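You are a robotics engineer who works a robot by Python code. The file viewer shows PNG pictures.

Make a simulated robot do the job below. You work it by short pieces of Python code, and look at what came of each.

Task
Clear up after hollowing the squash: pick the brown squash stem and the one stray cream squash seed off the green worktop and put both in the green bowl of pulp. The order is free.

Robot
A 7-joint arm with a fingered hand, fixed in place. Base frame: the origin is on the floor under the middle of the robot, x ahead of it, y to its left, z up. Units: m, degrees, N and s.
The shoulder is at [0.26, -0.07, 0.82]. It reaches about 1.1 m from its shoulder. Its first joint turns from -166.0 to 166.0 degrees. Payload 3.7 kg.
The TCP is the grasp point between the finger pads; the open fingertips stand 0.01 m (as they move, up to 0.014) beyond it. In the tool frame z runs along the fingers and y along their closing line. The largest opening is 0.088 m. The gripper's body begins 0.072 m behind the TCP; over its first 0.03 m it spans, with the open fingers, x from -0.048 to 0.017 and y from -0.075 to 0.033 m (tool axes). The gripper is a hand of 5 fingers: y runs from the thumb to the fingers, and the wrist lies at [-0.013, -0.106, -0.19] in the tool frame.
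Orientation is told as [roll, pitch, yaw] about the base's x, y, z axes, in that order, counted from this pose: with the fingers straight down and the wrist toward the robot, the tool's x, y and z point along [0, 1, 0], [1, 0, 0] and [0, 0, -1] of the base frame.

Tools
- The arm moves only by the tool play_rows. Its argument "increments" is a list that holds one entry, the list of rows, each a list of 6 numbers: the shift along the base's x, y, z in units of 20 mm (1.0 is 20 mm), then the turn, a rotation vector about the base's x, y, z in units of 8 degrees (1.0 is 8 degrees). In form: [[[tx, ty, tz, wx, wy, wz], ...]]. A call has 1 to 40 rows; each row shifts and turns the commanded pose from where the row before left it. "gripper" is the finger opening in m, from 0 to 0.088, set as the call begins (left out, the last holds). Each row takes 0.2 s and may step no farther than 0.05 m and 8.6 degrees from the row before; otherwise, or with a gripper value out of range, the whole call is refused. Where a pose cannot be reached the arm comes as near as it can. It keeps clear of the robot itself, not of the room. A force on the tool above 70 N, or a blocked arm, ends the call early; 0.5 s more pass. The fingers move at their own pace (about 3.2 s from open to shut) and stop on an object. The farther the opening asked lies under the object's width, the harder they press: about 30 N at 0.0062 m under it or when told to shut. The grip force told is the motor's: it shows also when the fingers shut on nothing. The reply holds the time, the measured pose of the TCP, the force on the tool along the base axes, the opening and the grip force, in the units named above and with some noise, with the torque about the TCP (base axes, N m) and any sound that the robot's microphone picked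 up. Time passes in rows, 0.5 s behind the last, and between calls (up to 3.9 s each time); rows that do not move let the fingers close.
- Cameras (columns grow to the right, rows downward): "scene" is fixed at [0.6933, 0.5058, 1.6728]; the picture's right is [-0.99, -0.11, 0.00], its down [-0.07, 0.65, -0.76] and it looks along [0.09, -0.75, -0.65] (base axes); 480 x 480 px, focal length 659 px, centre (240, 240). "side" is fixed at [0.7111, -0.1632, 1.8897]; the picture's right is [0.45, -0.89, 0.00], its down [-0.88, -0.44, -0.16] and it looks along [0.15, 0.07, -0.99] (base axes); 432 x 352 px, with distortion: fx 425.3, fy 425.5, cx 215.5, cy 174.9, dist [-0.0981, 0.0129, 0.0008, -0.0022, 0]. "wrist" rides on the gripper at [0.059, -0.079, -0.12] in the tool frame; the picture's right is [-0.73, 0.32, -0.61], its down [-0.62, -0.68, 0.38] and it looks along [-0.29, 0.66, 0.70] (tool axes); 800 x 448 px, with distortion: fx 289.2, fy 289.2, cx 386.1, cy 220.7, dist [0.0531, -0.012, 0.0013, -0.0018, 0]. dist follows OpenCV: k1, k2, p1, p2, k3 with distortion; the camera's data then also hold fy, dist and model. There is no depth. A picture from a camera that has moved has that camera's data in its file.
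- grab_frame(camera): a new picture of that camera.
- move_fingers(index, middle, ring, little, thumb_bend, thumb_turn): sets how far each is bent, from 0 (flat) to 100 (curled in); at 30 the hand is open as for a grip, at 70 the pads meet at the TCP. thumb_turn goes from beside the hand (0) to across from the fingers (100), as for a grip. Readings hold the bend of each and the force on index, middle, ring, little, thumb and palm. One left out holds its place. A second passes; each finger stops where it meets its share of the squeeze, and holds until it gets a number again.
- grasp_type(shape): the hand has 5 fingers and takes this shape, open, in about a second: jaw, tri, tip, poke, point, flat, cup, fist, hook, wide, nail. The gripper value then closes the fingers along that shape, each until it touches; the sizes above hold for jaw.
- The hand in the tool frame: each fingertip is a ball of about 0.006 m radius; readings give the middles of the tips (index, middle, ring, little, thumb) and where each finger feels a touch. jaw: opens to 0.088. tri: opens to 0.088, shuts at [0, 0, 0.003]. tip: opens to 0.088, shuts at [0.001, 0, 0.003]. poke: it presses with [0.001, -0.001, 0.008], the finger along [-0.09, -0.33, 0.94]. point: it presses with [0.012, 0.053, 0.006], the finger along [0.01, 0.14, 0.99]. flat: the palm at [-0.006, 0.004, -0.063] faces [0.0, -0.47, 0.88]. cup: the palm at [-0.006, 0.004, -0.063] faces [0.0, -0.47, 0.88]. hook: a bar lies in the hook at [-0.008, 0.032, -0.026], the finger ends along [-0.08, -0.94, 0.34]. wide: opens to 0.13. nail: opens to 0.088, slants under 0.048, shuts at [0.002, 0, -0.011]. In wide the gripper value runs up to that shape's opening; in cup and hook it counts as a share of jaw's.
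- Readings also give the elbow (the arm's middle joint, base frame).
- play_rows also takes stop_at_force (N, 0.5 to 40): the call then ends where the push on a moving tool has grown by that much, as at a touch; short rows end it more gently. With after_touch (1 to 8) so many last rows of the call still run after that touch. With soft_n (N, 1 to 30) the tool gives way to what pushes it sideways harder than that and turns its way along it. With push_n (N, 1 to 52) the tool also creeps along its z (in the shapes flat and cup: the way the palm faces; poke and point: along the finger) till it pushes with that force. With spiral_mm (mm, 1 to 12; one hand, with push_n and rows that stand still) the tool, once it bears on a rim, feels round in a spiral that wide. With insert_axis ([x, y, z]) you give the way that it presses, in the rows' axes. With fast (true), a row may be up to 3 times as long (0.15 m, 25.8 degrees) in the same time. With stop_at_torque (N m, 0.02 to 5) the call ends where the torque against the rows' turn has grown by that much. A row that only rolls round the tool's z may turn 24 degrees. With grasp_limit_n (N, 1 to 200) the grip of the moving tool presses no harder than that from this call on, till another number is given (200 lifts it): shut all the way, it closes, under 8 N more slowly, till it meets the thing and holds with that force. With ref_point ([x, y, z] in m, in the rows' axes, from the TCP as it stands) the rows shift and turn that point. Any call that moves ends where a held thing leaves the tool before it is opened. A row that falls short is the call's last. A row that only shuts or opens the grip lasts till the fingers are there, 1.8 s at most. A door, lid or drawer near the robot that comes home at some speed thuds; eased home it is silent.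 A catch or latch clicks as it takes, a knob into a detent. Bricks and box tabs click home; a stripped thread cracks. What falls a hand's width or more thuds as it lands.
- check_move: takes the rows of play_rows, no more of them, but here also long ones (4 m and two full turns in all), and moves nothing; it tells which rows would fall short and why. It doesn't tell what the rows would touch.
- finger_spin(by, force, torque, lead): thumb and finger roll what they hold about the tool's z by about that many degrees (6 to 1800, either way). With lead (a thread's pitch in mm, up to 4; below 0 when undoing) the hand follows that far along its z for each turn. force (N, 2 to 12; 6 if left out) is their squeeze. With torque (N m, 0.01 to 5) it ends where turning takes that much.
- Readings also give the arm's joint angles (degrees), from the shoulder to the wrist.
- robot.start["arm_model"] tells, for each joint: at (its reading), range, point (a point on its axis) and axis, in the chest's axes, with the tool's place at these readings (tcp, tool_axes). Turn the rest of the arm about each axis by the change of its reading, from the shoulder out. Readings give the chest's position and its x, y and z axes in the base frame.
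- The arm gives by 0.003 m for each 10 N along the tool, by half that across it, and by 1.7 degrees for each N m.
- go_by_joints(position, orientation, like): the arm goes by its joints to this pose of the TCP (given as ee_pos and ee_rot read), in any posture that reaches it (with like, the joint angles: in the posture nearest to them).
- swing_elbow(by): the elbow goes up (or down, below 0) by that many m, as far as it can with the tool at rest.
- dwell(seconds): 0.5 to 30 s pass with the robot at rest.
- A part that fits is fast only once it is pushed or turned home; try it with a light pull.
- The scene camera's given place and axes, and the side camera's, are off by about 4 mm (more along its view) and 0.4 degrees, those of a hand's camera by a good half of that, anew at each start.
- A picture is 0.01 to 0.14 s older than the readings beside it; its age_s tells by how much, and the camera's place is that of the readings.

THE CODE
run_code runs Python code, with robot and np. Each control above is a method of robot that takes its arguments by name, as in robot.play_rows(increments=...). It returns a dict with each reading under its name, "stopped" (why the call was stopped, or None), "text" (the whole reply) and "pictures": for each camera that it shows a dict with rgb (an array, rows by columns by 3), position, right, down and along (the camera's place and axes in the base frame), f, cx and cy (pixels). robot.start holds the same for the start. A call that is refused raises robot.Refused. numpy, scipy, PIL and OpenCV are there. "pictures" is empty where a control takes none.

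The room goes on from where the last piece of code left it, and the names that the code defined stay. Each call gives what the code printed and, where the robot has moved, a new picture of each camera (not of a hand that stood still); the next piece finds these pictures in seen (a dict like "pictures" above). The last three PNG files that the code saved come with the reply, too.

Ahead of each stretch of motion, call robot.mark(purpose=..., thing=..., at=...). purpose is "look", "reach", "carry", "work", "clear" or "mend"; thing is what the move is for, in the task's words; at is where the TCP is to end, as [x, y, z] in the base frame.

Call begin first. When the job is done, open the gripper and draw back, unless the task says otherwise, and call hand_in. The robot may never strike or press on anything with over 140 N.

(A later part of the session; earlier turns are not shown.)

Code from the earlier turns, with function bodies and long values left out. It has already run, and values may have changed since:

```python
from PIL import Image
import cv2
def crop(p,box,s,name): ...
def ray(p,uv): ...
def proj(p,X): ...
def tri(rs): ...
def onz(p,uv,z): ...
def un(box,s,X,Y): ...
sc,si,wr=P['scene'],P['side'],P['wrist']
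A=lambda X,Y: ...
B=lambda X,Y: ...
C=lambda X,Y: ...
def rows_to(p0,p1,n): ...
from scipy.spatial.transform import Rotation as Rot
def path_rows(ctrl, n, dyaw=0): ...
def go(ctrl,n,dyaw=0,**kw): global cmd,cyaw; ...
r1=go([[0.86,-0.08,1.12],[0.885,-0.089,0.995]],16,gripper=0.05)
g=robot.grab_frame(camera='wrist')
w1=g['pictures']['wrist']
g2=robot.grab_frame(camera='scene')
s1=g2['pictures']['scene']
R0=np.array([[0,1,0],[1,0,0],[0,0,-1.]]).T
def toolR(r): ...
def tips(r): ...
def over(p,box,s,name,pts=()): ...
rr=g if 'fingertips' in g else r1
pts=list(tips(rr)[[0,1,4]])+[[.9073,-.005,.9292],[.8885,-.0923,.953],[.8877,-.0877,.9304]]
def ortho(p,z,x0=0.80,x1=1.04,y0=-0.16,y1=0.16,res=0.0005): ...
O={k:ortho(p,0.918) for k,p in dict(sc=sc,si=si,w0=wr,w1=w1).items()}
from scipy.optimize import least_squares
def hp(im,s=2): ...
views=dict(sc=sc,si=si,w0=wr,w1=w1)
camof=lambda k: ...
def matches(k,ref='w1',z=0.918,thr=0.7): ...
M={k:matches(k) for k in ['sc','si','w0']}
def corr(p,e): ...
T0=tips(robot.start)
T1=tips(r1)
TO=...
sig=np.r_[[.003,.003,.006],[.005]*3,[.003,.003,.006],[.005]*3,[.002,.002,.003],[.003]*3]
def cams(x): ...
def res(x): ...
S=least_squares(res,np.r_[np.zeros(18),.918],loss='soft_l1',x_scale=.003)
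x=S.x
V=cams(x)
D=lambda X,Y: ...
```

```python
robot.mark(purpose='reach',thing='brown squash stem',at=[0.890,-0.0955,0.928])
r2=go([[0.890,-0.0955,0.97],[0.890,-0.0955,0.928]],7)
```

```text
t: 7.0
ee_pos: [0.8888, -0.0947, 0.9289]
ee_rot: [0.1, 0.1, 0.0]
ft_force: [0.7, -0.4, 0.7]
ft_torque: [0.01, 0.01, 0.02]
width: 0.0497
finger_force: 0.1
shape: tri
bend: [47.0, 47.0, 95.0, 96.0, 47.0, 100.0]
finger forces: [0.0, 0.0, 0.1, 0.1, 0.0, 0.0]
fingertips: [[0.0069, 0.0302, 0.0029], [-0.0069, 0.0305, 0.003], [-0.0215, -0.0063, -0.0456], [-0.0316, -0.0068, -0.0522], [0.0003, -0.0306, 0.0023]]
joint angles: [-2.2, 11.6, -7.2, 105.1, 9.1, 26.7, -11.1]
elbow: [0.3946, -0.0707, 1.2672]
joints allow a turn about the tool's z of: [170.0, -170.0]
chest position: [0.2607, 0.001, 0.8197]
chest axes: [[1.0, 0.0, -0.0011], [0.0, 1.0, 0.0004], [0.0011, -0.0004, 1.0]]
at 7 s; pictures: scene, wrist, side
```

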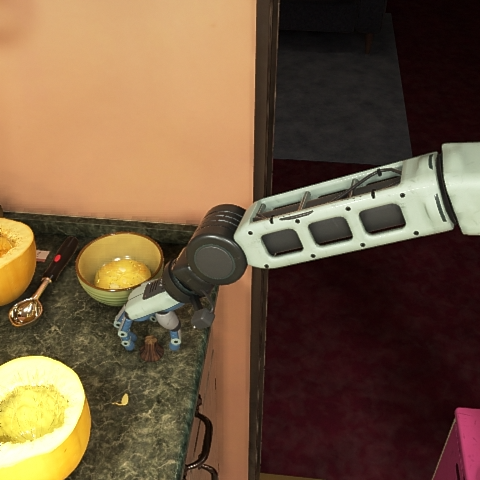

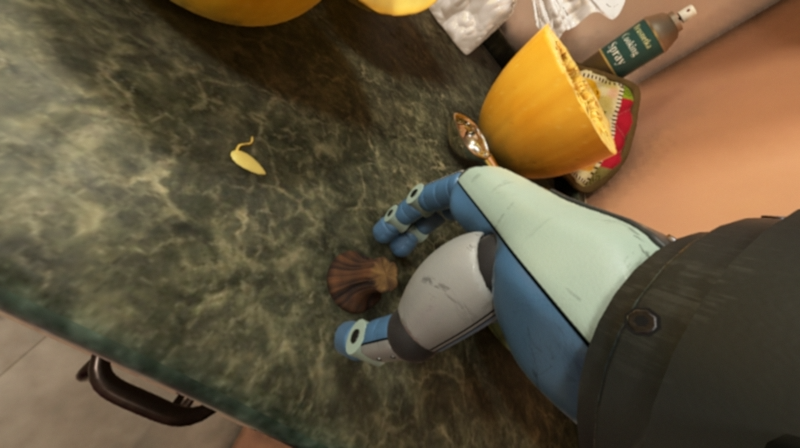

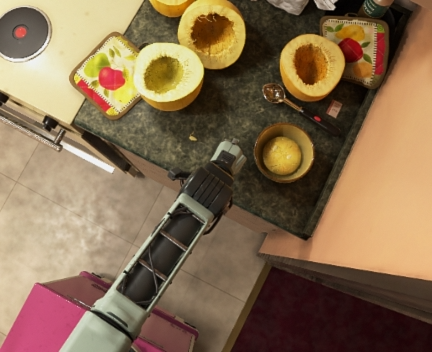

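```python
w2=seen['wrist'];views['w2']=w2;V=cams(x)
T2=tips(r2)
pts=list(T2[[0,1,4]])+[(T2[0]+T2[1])/4+T2[4]/2,[0.8904,-0.0967,0.9347],[0.9088,-0.0077,0.9112]]
over(V['w2'],(210,120,450,370),5,'a.png',pts)
over(corr(seen['scene'],x[:6]),(100,300,200,420),8,'b.png',pts)
```

```text
at 7 s; pictures: a.png, b.png
```

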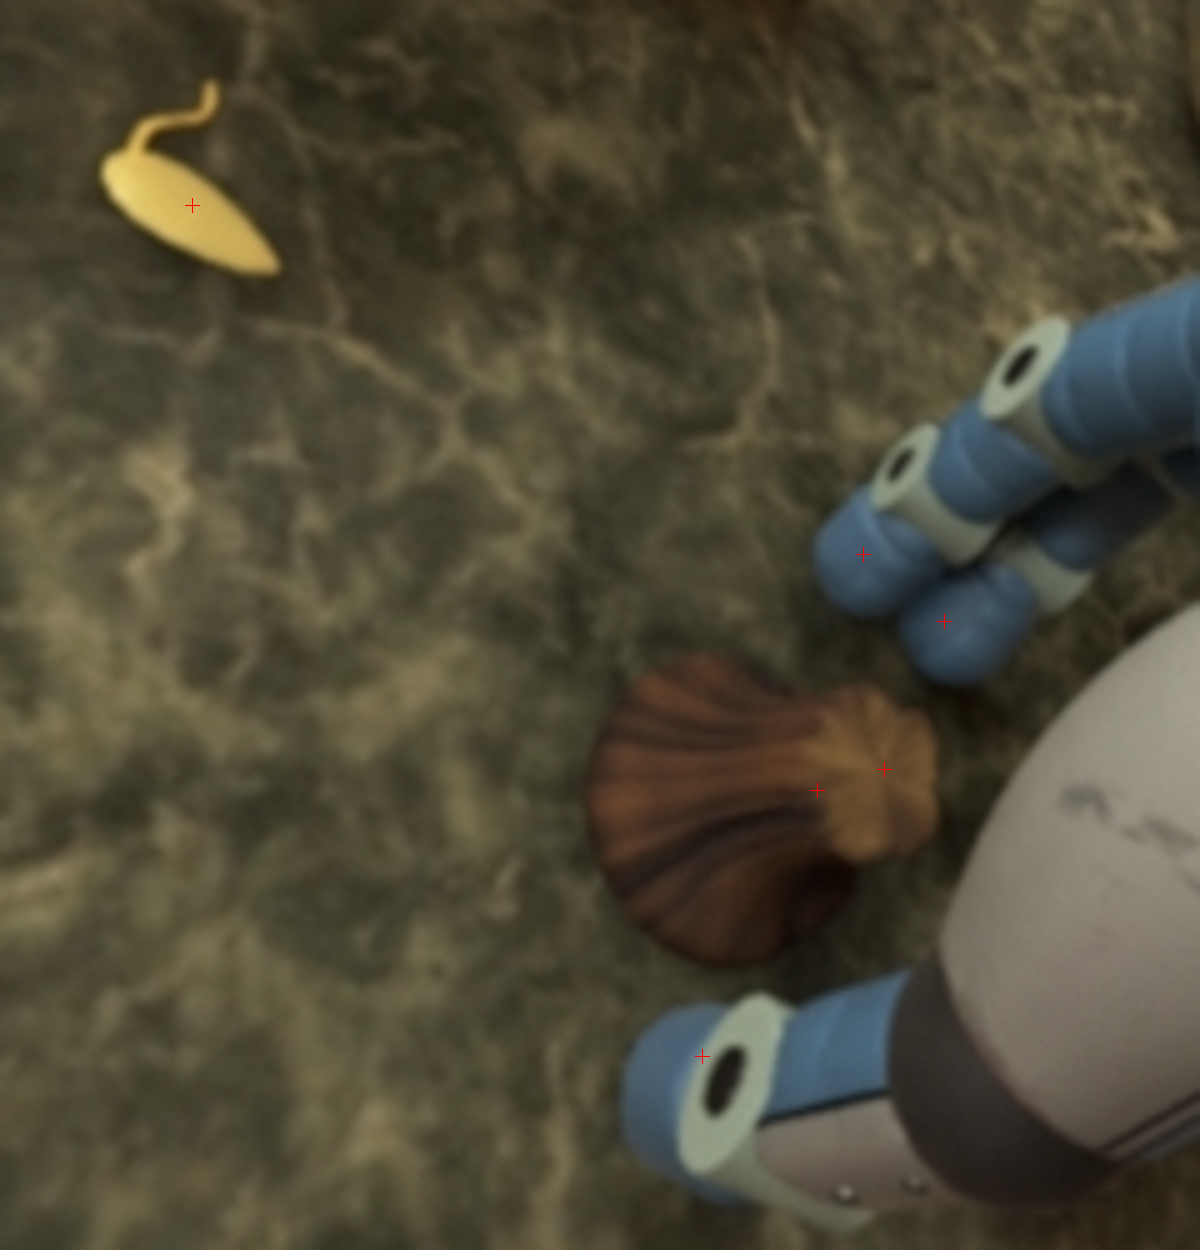

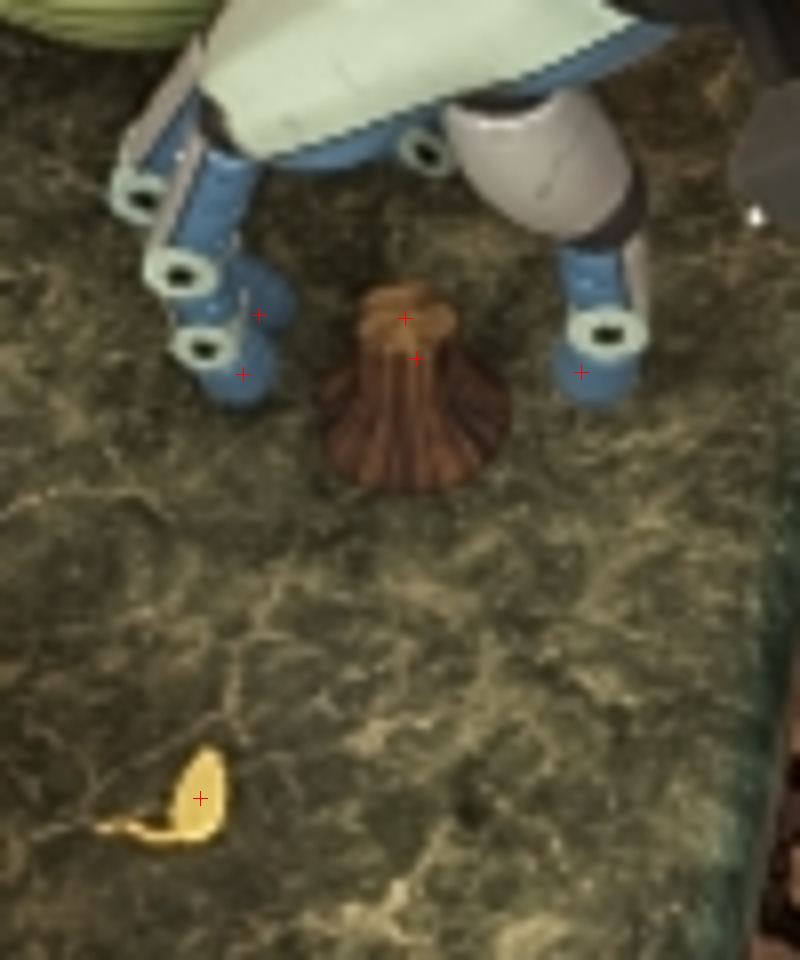

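```python
Z=[0,0,0,0,0,0]
r=robot.play_rows(increments=[[Z]],gripper=0.0,grasp_limit_n=8);print(r['text'])
```

```text
t: 9.1
ee_pos: [0.8889, -0.0946, 0.9293]
ee_rot: [0.1, 0.1, 0.0]
ft_force: [0.2, 0.2, 1.0]
mean force: [-0.02, 0.06, 0.39]
ft_torque: [-0.01, -0.02, -0.01]
width: 0.0182
finger_force: 5.9
shape: tri
bend: [61.0, 62.0, 98.0, 99.0, 61.0, 100.0]
finger forces: [3.3, 2.5, 0.0, 0.1, 5.2, 0.0]
fingertips: [[0.0066, 0.0148, 0.0041], [-0.0068, 0.0145, 0.003], [-0.0214, -0.0054, -0.0503], [-0.0299, -0.0067, -0.055], [0.0, -0.0184, 0.0021]]
touch: [[0.0059, 0.0106, 0.006], [-0.004, 0.0127, 0.0065], -, -, [0.0006, -0.0139, 0.0043]]
joint angles: [-2.2, 11.6, -7.2, 105.0, 9.1, 26.8, -11.1]
elbow: [0.3946, -0.0707, 1.2672]
joints allow a turn about the tool's z of: [170.0, -170.0]
chest position: [0.2607, 0.001, 0.8197]
chest axes: [[1.0, 0.0, -0.0011], [0.0, 1.0, 0.0003], [0.0011, -0.0003, 1.0]]
at 9 s; pictures: scene, wrist, side
```

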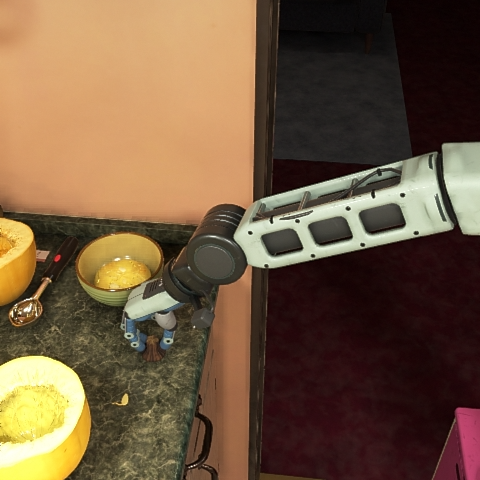

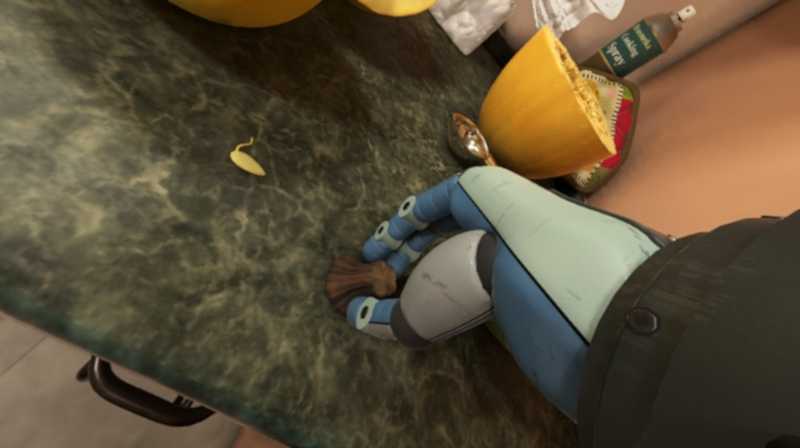

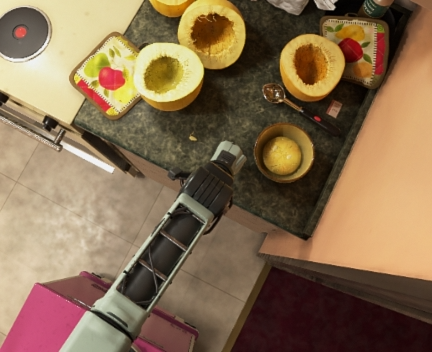

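```python
robot.mark(purpose='carry',thing='brown squash stem',at=[0.960,-0.218,0.964])
r3=go([[0.890,-0.0955,1.055],[0.960,-0.218,1.055],[0.960,-0.218,0.976]],15)
```

```text
t: 12.5
ee_pos: [0.9575, -0.2163, 0.9779]
ee_rot: [0.1, 0.1, 0.0]
ft_force: [0.7, -0.3, -0.3]
ft_torque: [0.03, 0.0, 0.06]
width: 0.017
finger_force: 5.7
shape: tri
bend: [61.0, 63.0, 100.0, 100.0, 61.0, 100.0]
finger forces: [3.7, 1.6, 0.0, 0.0, 4.6, 0.0]
fingertips: [[0.0072, 0.015, 0.004], [-0.007, 0.013, 0.0032], [-0.0211, -0.004, -0.055], [-0.0318, -0.0046, -0.0593], [0.0003, -0.0171, 0.0026]]
touch: [[0.0079, 0.011, 0.0059], [-0.0041, 0.0108, 0.0057], -, -, [0.0029, -0.0133, 0.0042]]
joint angles: [10.1, 20.6, -6.6, 85.5, 18.4, 39.4, -26.1]
elbow: [0.4567, -0.109, 1.2408]
joints allow a turn about the tool's z of: [140.0, -110.0]
chest position: [0.2608, 0.0008, 0.8196]
chest axes: [[1.0, 0.0, -0.0012], [0.0, 1.0, 0.0006], [0.0012, -0.0006, 1.0]]
at 13 s; pictures: scene, wrist, side
```

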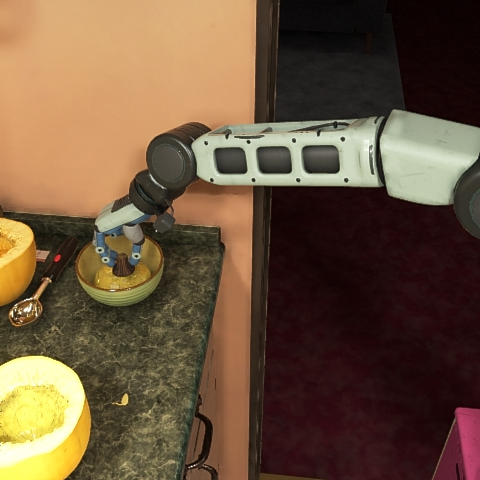

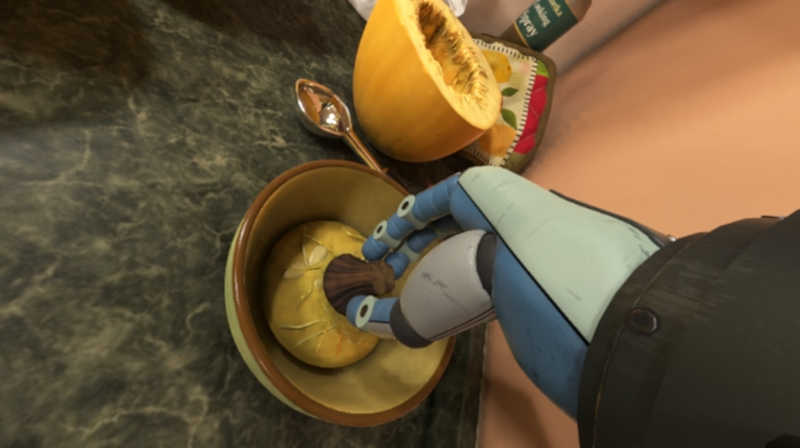

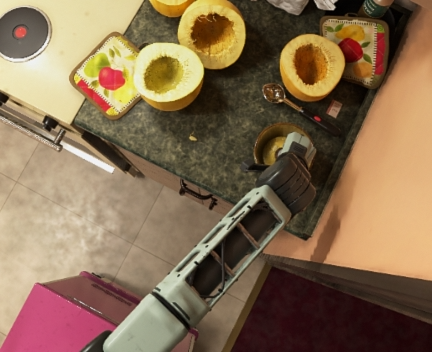

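```python
w3=seen['wrist']
r=robot.play_rows(increments=[[[0,0,-0.125,0,0,0]]*6],stop_at_force=2.0);print(r['text'],r['stopped'])
```

```text
t: 14.5
ee_pos: [0.9583, -0.2159, 0.9632]
ee_rot: [0.1, 0.1, 0.0]
ft_force: [-1.2, 0.9, 0.7]
ft_torque: [0.0, 0.0, -0.03]
width: 0.0175
finger_force: 6.9
shape: tri
bend: [61.0, 63.0, 100.0, 100.0, 61.0, 100.0]
finger forces: [5.2, 2.4, 0.0, 0.0, 6.0, 0.0]
fingertips: [[0.0073, 0.0149, 0.0042], [-0.0075, 0.0145, 0.0033], [-0.0211, -0.004, -0.055], [-0.0318, -0.0046, -0.0593], [0.0012, -0.0172, 0.0012]]
touch: [[0.0071, 0.012, 0.0044], [-0.004, 0.0105, 0.0063], -, -, [0.0028, -0.0133, 0.0036]]
joint angles: [10.5, 21.0, -6.2, 86.7, 18.9, 37.9, -26.9]
elbow: [0.4611, -0.1101, 1.2415]
joints allow a turn about the tool's z of: [140.0, -110.0]
chest position: [0.2608, 0.0009, 0.8197]
chest axes: [[1.0, 0.0, -0.0012], [0.0, 1.0, 0.0005], [0.0012, -0.0005, 1.0]]
stopped in row 6: the force on the tool changed by as much as was asked; the commanded pose now lies on the row's line, as far along as the tool got stopped in row 6: the force on the tool changed by as much as was asked; the commanded pose now lies on the row's line, as far along as the tool got
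at 14 s; pictures: scene, wrist, side
```

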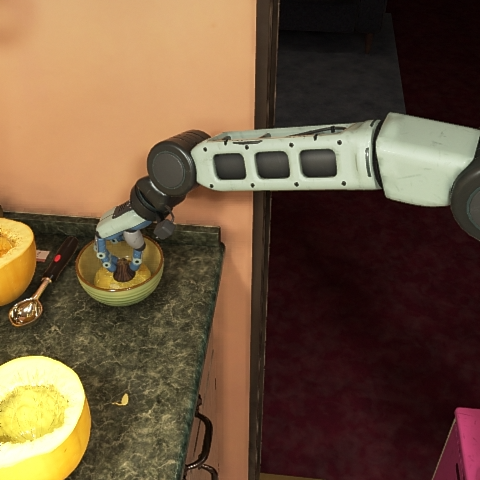

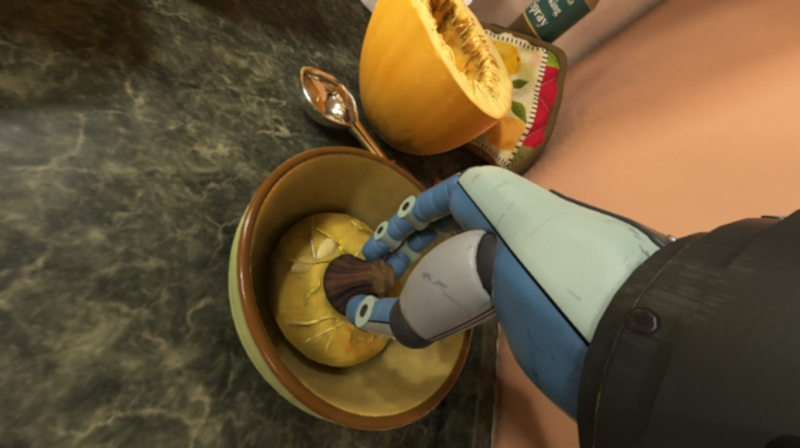

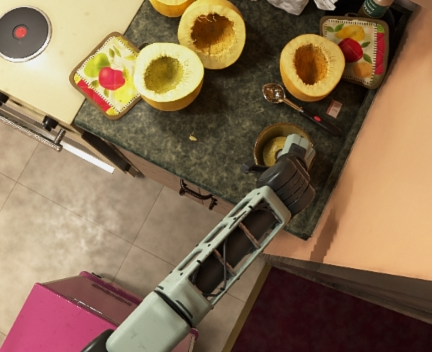

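```python
cmd=np.array([0.960,-0.218,0.9625])
E=lambda X,Y:un((210,120),5,X,Y)
def seedfit(p,box,z=0.9115):
    im=p['rgb'].astype(int);m=((im[...,0]>150)&(im[...,0]-im[...,2]>65)).astype(np.uint8)
    mm=np.zeros_like(m);mm[box[1]:box[3],box[0]:box[2]]=m[box[1]:box[3],box[0]:box[2]]
    q=dict(p);q['rgb']=mm*255
    o=ortho(q,z,0.88,0.94,-0.04,0.02,0.0002)>127
    o=cv2.morphologyEx(o.astype(np.uint8),cv2.MORPH_OPEN,cv2.getStructuringElement(cv2.MORPH_ELLIPSE,(15,15)))
    X=np.argwhere(o)*0.0002+[0.88,-0.04];c=X.mean(0);w,v=np.linalg.eigh(np.cov(X.T))
    return c,4*np.sqrt(w),np.degrees(np.arctan(v[1,0]/v[0,0]))
print(seedfit(V['w1'],(210,190,260,235)));print(seedfit(V['w2'],(220,130,275,185)))
print('tip',tri([ray(V['w1'],D(241,264)),ray(V['w2'],E(280,270)),ray(V['sc'],A(263,732))]))
rim=[(401,216),(612,216),(506,128),(506,304),(580,280),(545,298),(460,298),(425,275),(600,255)]
for zz in (1.005,1.015,1.025):
    pts=[onz(V['si'],C(*u),zz) for u in rim]
    if zz==1.015: print(np.array(pts)); over(V['sc'],(0,330,140,480),6,'a.png',pts); over(V['w1'],(40,0,440,150),3,'b.png',pts)
```

```text
(array([ 0.9087, -0.0073]), array([0.0081, 0.017 ]), np.float64(5.865548692280317))
(array([ 0.9075, -0.0078]), array([0.0084, 0.0178]), np.float64(5.202950599005593))
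tip (array([ 0.9096, -0.0183,  0.9112]), [0.0003111222738004642, 0.0004113850340404011, 0.00012835025602527764])
[[0.9625 0.1596 1.015 ]
 [1.0314 0.0223 1.015 ]
 [1.058  0.1239 1.015 ]
 [0.9373 0.0595 1.015 ]
 [0.9773 0.0205 1.015 ]
 [0.9539 0.0366 1.015 ]
 [0.9265 0.0911 1.015 ]
 [0.9305 0.122  1.015 ]
 [1.0007 0.0164 1.015 ]]
at 14 s; pictures: a.png, b.png
```

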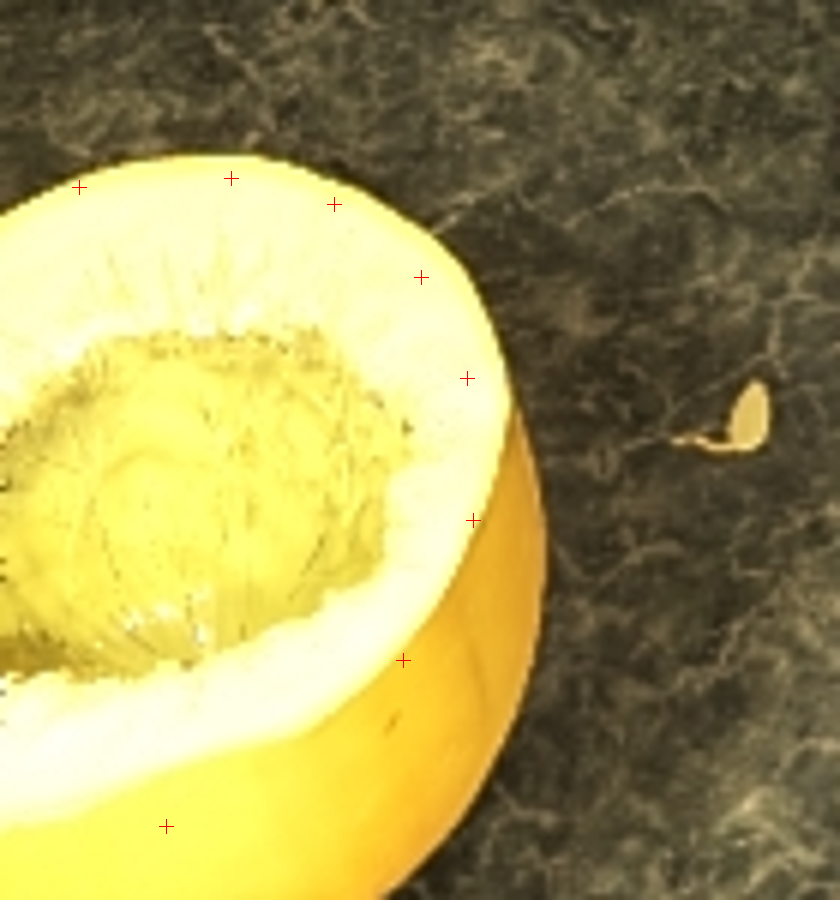

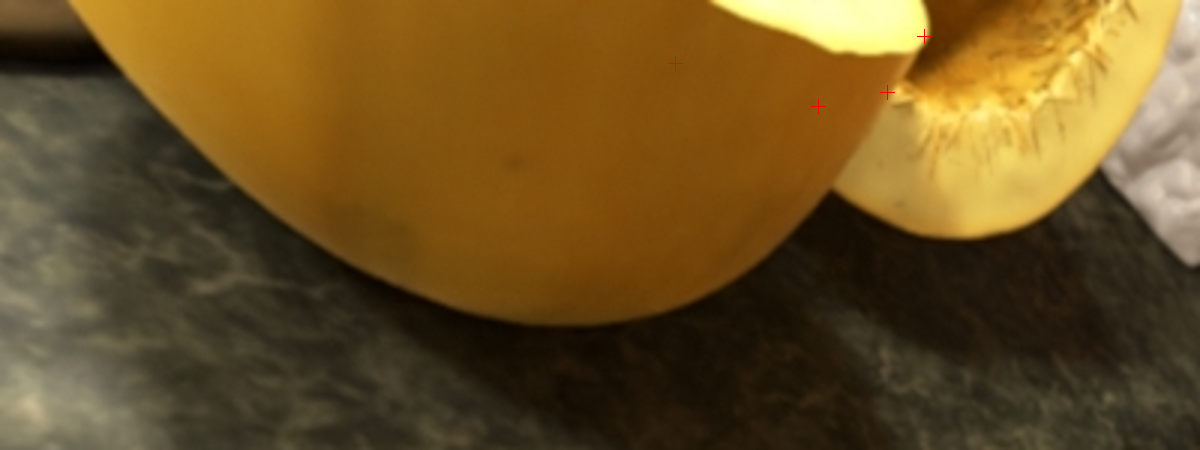

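```python
robot.mark(purpose='clear',thing='brown squash stem',at=[0.960,-0.218,0.963])
r=robot.play_rows(increments=[[Z]],gripper=0.042);print(r['width'],r['finger forces'],r['stopped'])
robot.mark(purpose='reach',thing='cream squash seed',at=[0.908,-0.0095,0.912])
r=go([[0.960,-0.218,1.04],[0.935,-0.15,1.05],[0.910,-0.075,1.0]],11,dyaw=5.5)
assert r['stopped'] is None
r=robot.grasp_type(shape='nail');print(r['fingertips'])
r4=go([[0.908,-0.04,0.965],[0.908,-0.0095,0.955],[0.908,-0.0095,0.928]],12,gripper=0.021)
```

```text
0.0414 [0.1, 0.1, 0.0, 0.1, 0.0, 0.0] None
t: 18.7
ee_pos: [0.9073, -0.0741, 1.0019]
ee_rot: [0.0, -0.1, 5.3]
ft_force: [0.4, -0.3, 0.1]
ft_torque: [0.0, -0.01, 0.01]
width: 0.0414
finger_force: 0.2
shape: tri
bend: [50.0, 51.0, 95.0, 97.0, 51.0, 100.0]
finger forces: [0.1, 0.1, 0.0, 0.0, 0.1, 0.0]
fingertips: [[0.0063, 0.0273, 0.0042], [-0.0077, 0.026, 0.0034], [-0.0218, -0.0065, -0.0462], [-0.0299, -0.0055, -0.0518], [-0.0006, -0.0281, 0.0016]]
joint angles: [-1.3, 11.6, -4.8, 94.7, 9.9, 37.3, -14.3]
elbow: [0.3929, -0.0704, 1.2671]
joints allow a turn about the tool's z of: [140.0, -130.0]
chest position: [0.2607, 0.0011, 0.8197]
chest axes: [[1.0, 0.0, -0.0011], [0.0, 1.0, 0.0003], [0.0011, -0.0003, 1.0]]
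[[-0.0003, 0.0489, 0.0021], [-0.0085, -0.0034, -0.0364], [-0.0218, -0.0065, -0.0462], [-0.0299, -0.0055, -0.0518], [0.0003, -0.0501, 0.0006]]
t: 22.5
ee_pos: [0.9053, -0.0072, 0.9302]
ee_rot: [0.0, -0.1, 5.3]
ft_force: [-0.5, -0.8, -0.3]
ft_torque: [0.01, -0.02, -0.01]
width: 0.0203
finger_force: 0.1
shape: nail
bend: [71.0, 93.0, 95.0, 96.0, 50.0, 100.0]
finger forces: [0.1, 0.0, 0.1, 0.0, 0.0, 0.0]
fingertips: [[0.0015, 0.0173, -0.0109], [-0.0073, -0.0031, -0.0409], [-0.0218, -0.0055, -0.0465], [-0.03, -0.0064, -0.0517], [0.0022, -0.0169, -0.0115]]
joint angles: [-8.2, 13.7, -4.8, 102.1, 4.3, 27.2, -4.5]
elbow: [0.4083, -0.0515, 1.2628]
joints allow a turn about the tool's z of: [160.0, -160.0]
chest position: [0.2607, 0.0011, 0.8197]
chest axes: [[1.0, 0.0, -0.0011], [0.0, 1.0, 0.0002], [0.0011, -0.0002, 1.0]]
at 23 s; pictures: scene, wrist, side
```

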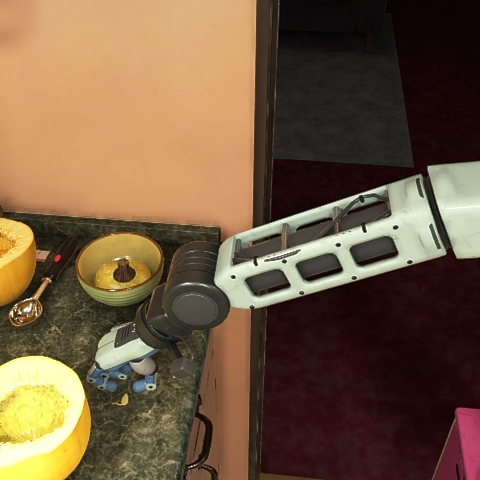

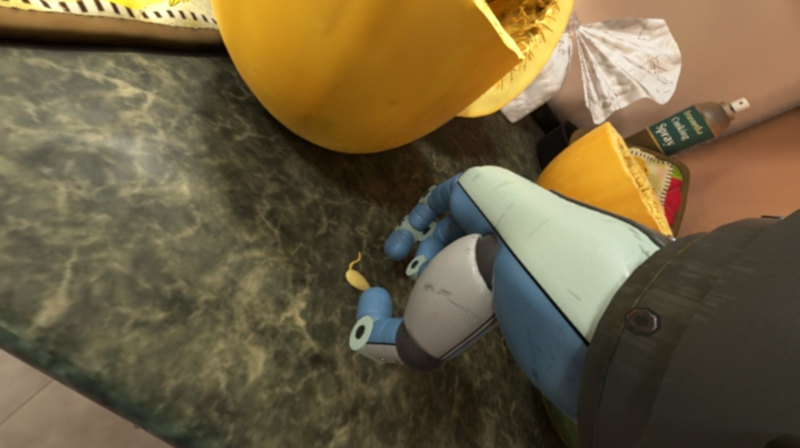

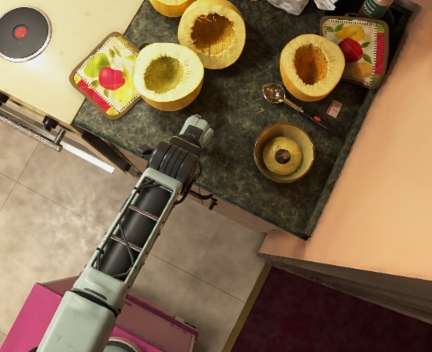

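```python
w4=robot.grab_frame(camera='wrist')['pictures']['wrist'];views['w4']=w4;V=cams(x)
print(w4['position'], np.array(r4['ee_pos'])+toolR(r4)@[.059,-.079,-.12])
print(w2['position'], np.array(r2['ee_pos'])+toolR(r2)@[.059,-.079,-.12])
print(w1['position'], np.array(r1['ee_pos'])+toolR(r1)@[.059,-.079,-.12])
print(wr['position'], np.array(robot.start['ee_pos'])+toolR(robot.start)@[.059,-.079,-.12])
T4=tips(r4);mid=(T4[0]+T4[4])/2;print(T4,mid)
print(seedfit(V['w4'],(340,255,380,300)))
pts=[T4[0],T4[4],mid,[mid[0],mid[1],.9112]]
over(V['w4'],(320,210,440,360),8,'a.png',pts)
over(corr(seen['scene'],x[:6]),(75,340,175,420),10,'b.png',pts)
```

```text
[0.821  0.0435 1.0505] [0.821  0.0442 1.0501]
[ 0.8084 -0.0351  1.0488] [ 0.81   -0.0359  1.0491]
[ 0.8028 -0.028   1.1176] [ 0.8036 -0.0292  1.119 ]
[0.534  0.2506 1.368 ] [0.5347 0.2478 1.3683]
[[ 0.9224 -0.0041  0.9411]
 [ 0.9028 -0.0148  0.9711]
 [ 0.9018 -0.0294  0.9767]
 [ 0.9016 -0.0377  0.9819]
 [ 0.8882 -0.0066  0.9417]] [ 0.9053 -0.0053  0.9414]
(array([ 0.9095, -0.0062]), array([0.0082, 0.0155]), np.float64(5.918737204227219))
at 23 s; pictures: a.png, b.png
```

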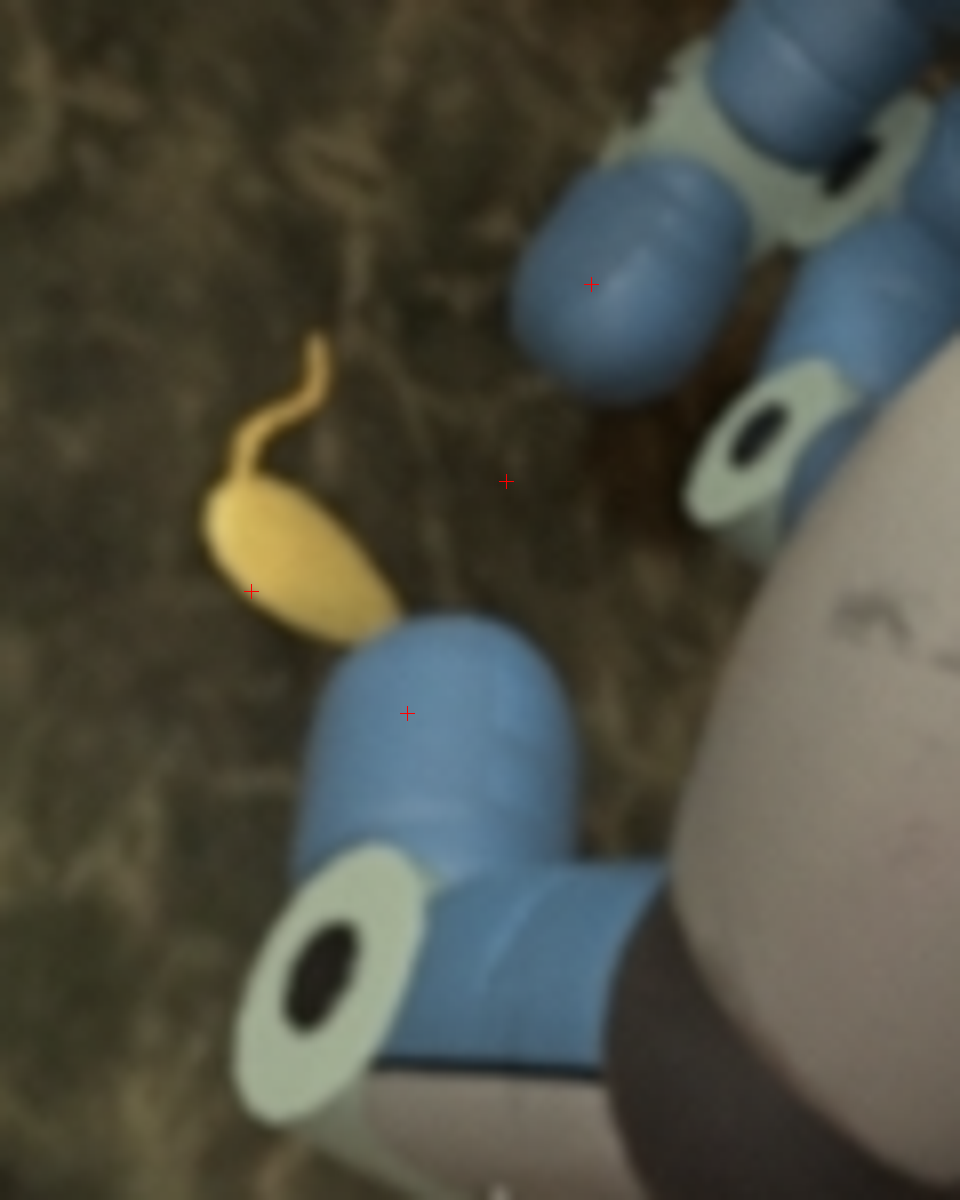

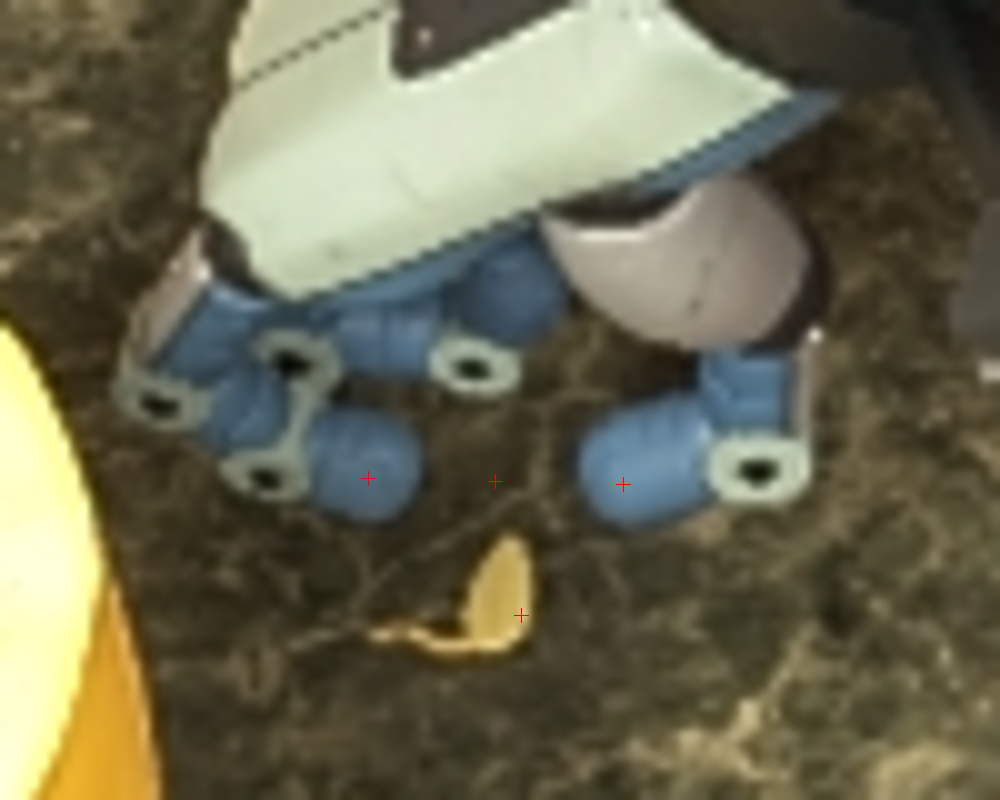

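```python
robot.mark(purpose='reach',thing='cream squash seed',at=[0.909,-0.0085,0.906])
r5=go([[0.911,-0.0103,0.9095]],4)
w5=robot.grab_frame(camera='wrist')['pictures']['wrist'];views['w5']=w5;V=cams(x)
T5=tips(r5);mid=(T5[0]+T5[4])/2;print(mid)
pts=[T5[0],T5[4],mid,[mid[0],mid[1],.9112]]
over(V['w5'],(320,210,440,360),8,'a.png',pts)
over(corr(robot.grab_frame(camera='scene')['pictures']['scene'],x[:6]),(75,340,175,420),10,'b.png',pts)
```

```text
t: 23.7
ee_pos: [0.9105, -0.009, 0.9119]
ee_rot: [0.0, -0.1, 5.3]
ft_force: [0.3, 0.9, -0.4]
ft_torque: [0.01, 0.02, 0.01]
width: 0.0203
finger_force: 0.1
shape: nail
bend: [71.0, 93.0, 95.0, 96.0, 50.0, 100.0]
finger forces: [0.1, 0.0, 0.0, 0.0, 0.0, 0.0]
fingertips: [[0.0015, 0.0173, -0.0109], [-0.0073, -0.0031, -0.0409], [-0.0218, -0.0055, -0.0465], [-0.03, -0.0064, -0.0517], [0.0022, -0.0169, -0.0115]]
joint angles: [-7.8, 15.0, -4.5, 103.1, 4.8, 24.9, -5.1]
elbow: [0.4206, -0.0532, 1.2586]
joints allow a turn about the tool's z of: [160.0, -160.0]
chest position: [0.2607, 0.0011, 0.8197]
chest axes: [[1.0, 0.0, -0.0012], [0.0, 1.0, 0.0002], [0.0012, -0.0002, 1.0]]
[ 0.9105 -0.0071  0.9231]
at 24 s; pictures: scene, wrist, side, a.png, b.png
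```

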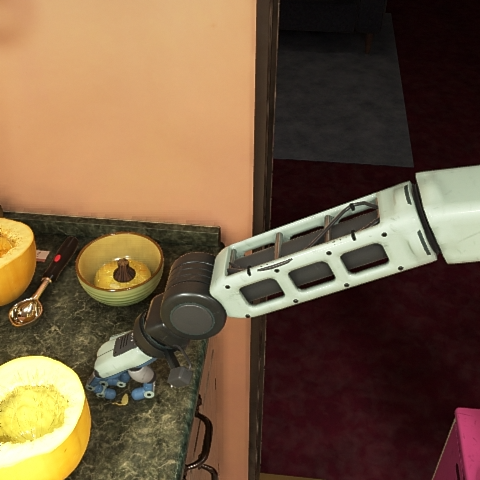

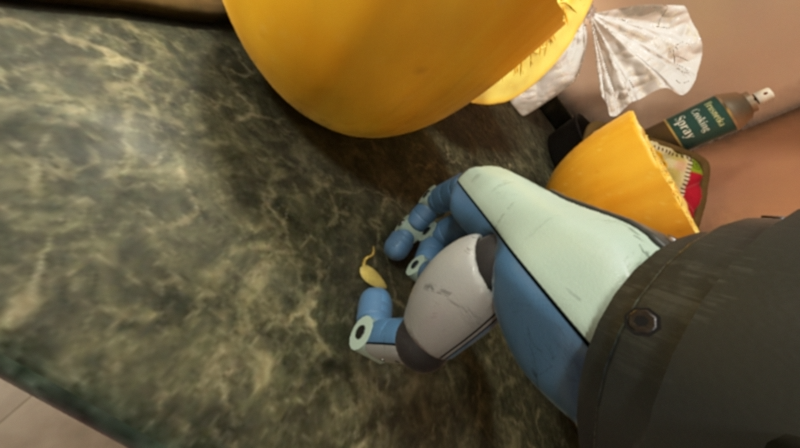

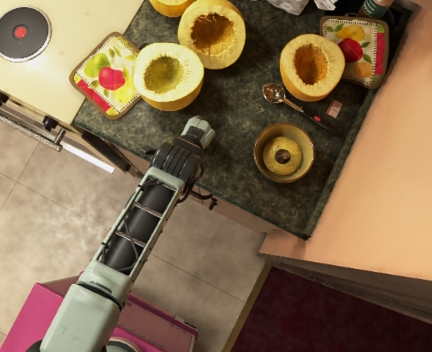

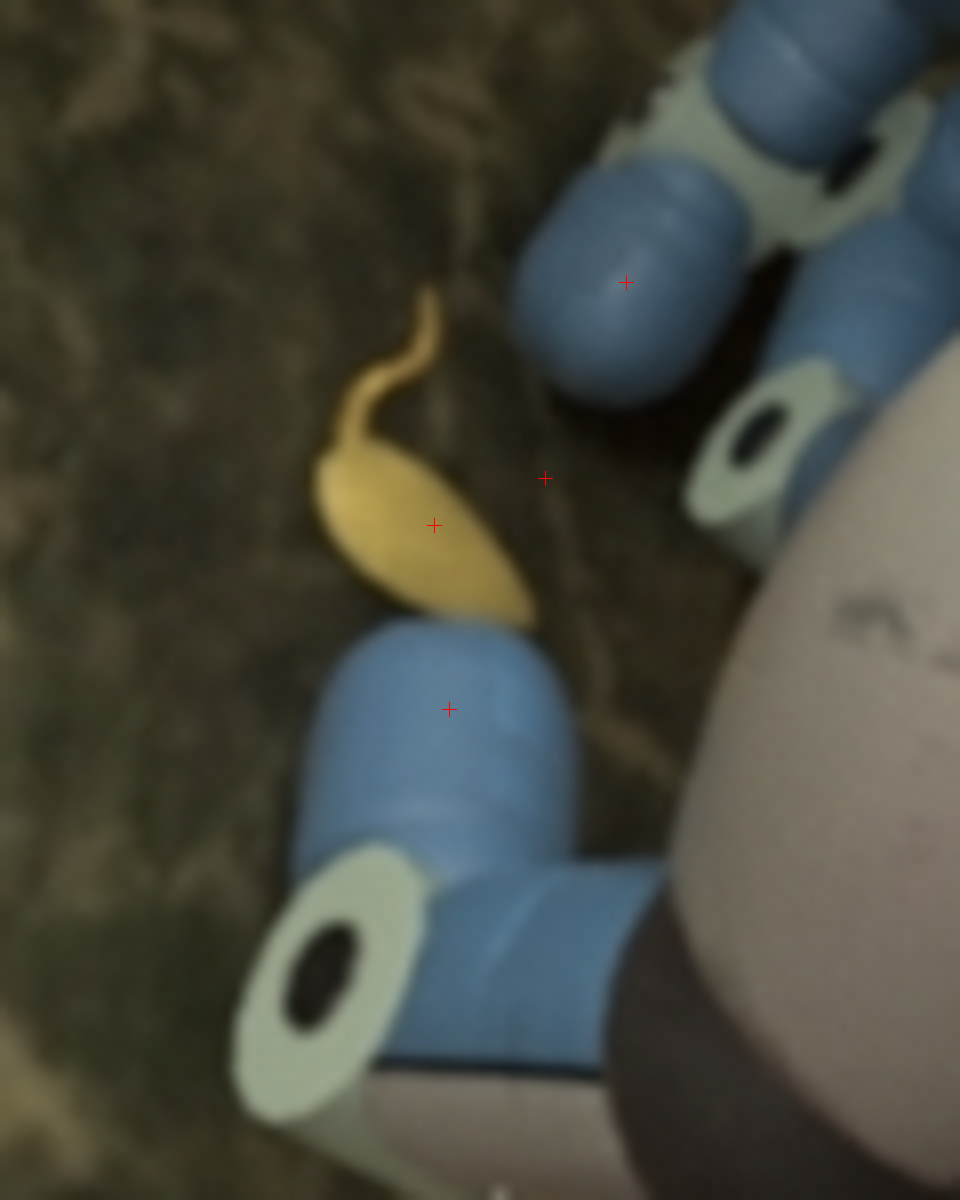

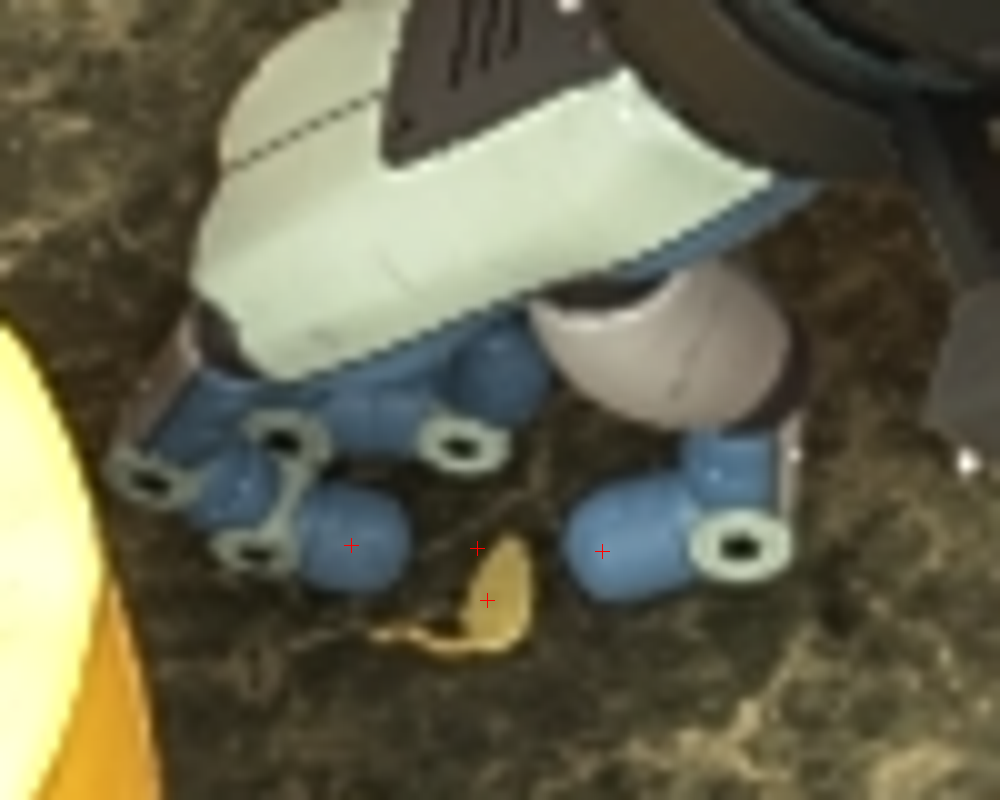

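```python
r=robot.play_rows(increments=[[Z]*6],push_n=3);print(r['text'])
if r['stopped'] is None and r['finger forces'][0]+r['finger forces'][4]>1.0:
    r=robot.play_rows(increments=[[Z]*5],gripper=0.0,grasp_limit_n=5,push_n=3);print(r['text'])
def close_pics():
    over(robot.grab_frame(camera='wrist')['pictures']['wrist'],(320,210,440,360),7,'a.png')
    over(robot.grab_frame(camera='scene')['pictures']['scene'],(75,330,175,420),9,'b.png')
close_pics()
```

```text
t: 25.4
ee_pos: [0.9097, -0.0093, 0.9058]
ee_rot: [0.0, -0.1, 5.3]
ft_force: [0.5, -0.1, 1.2]
mean force: [0.08, 0.11, 0.73]
ft_torque: [0.04, -0.01, 0.04]
width: 0.021
finger_force: 0.1
shape: nail
bend: [71.0, 93.0, 95.0, 96.0, 50.0, 100.0]
finger forces: [1.6, 0.0, 0.0, 0.0, 0.4, 0.0]
fingertips: [[0.0018, 0.0162, -0.0114], [-0.0073, -0.0031, -0.0409], [-0.0218, -0.0055, -0.0465], [-0.03, -0.0064, -0.0517], [0.0022, -0.0169, -0.0115]]
touch: [[0.0052, 0.0127, -0.0046], -, -, -, [-0.0015, -0.0138, -0.0051]]
joint angles: [-7.6, 15.3, -4.3, 103.6, 5.0, 24.1, -5.3]
elbow: [0.4191, -0.0494, 1.2575]
joints allow a turn about the tool's z of: [170.0, -180.0]
chest position: [0.2607, 0.0011, 0.8197]
chest axes: [[1.0, 0.0, -0.0011], [0.0, 1.0, 0.0002], [0.0011, -0.0002, 1.0]]
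t: 27.9
ee_pos: [0.9094, -0.0089, 0.9054]
ee_rot: [0.0, -0.1, 5.3]
ft_force: [-1.2, -0.1, 2.6]
mean force: [-0.17, 0.37, 2.63]
ft_torque: [0.02, -0.01, 0.0]
width: 0.0
finger_force: 5.7
shape: nail
bend: [77.0, 98.0, 100.0, 100.0, 50.0, 100.0]
finger forces: [4.4, 0.0, 0.0, 0.1, 6.7, 0.0]
fingertips: [[0.0039, 0.002, -0.0111], [-0.0074, -0.0016, -0.0453], [-0.0208, -0.0046, -0.0524], [-0.0302, -0.0048, -0.0566], [0.0018, -0.0095, -0.0119]]
touch: [[0.0055, -0.0008, -0.0064], -, -, -, [0.0032, -0.0066, -0.0055]]
joint angles: [-7.7, 15.3, -4.3, 103.7, 4.9, 24.0, -5.2]
elbow: [0.4191, -0.0494, 1.2575]
joints allow a turn about the tool's z of: [170.0, -180.0]
chest position: [0.2606, 0.0012, 0.8197]
chest axes: [[1.0, 0.0, -0.001], [0.0, 1.0, 0.0002], [0.001, -0.0002, 1.0]]
at 28 s; pictures: scene, wrist, side, a.png, b.png
```

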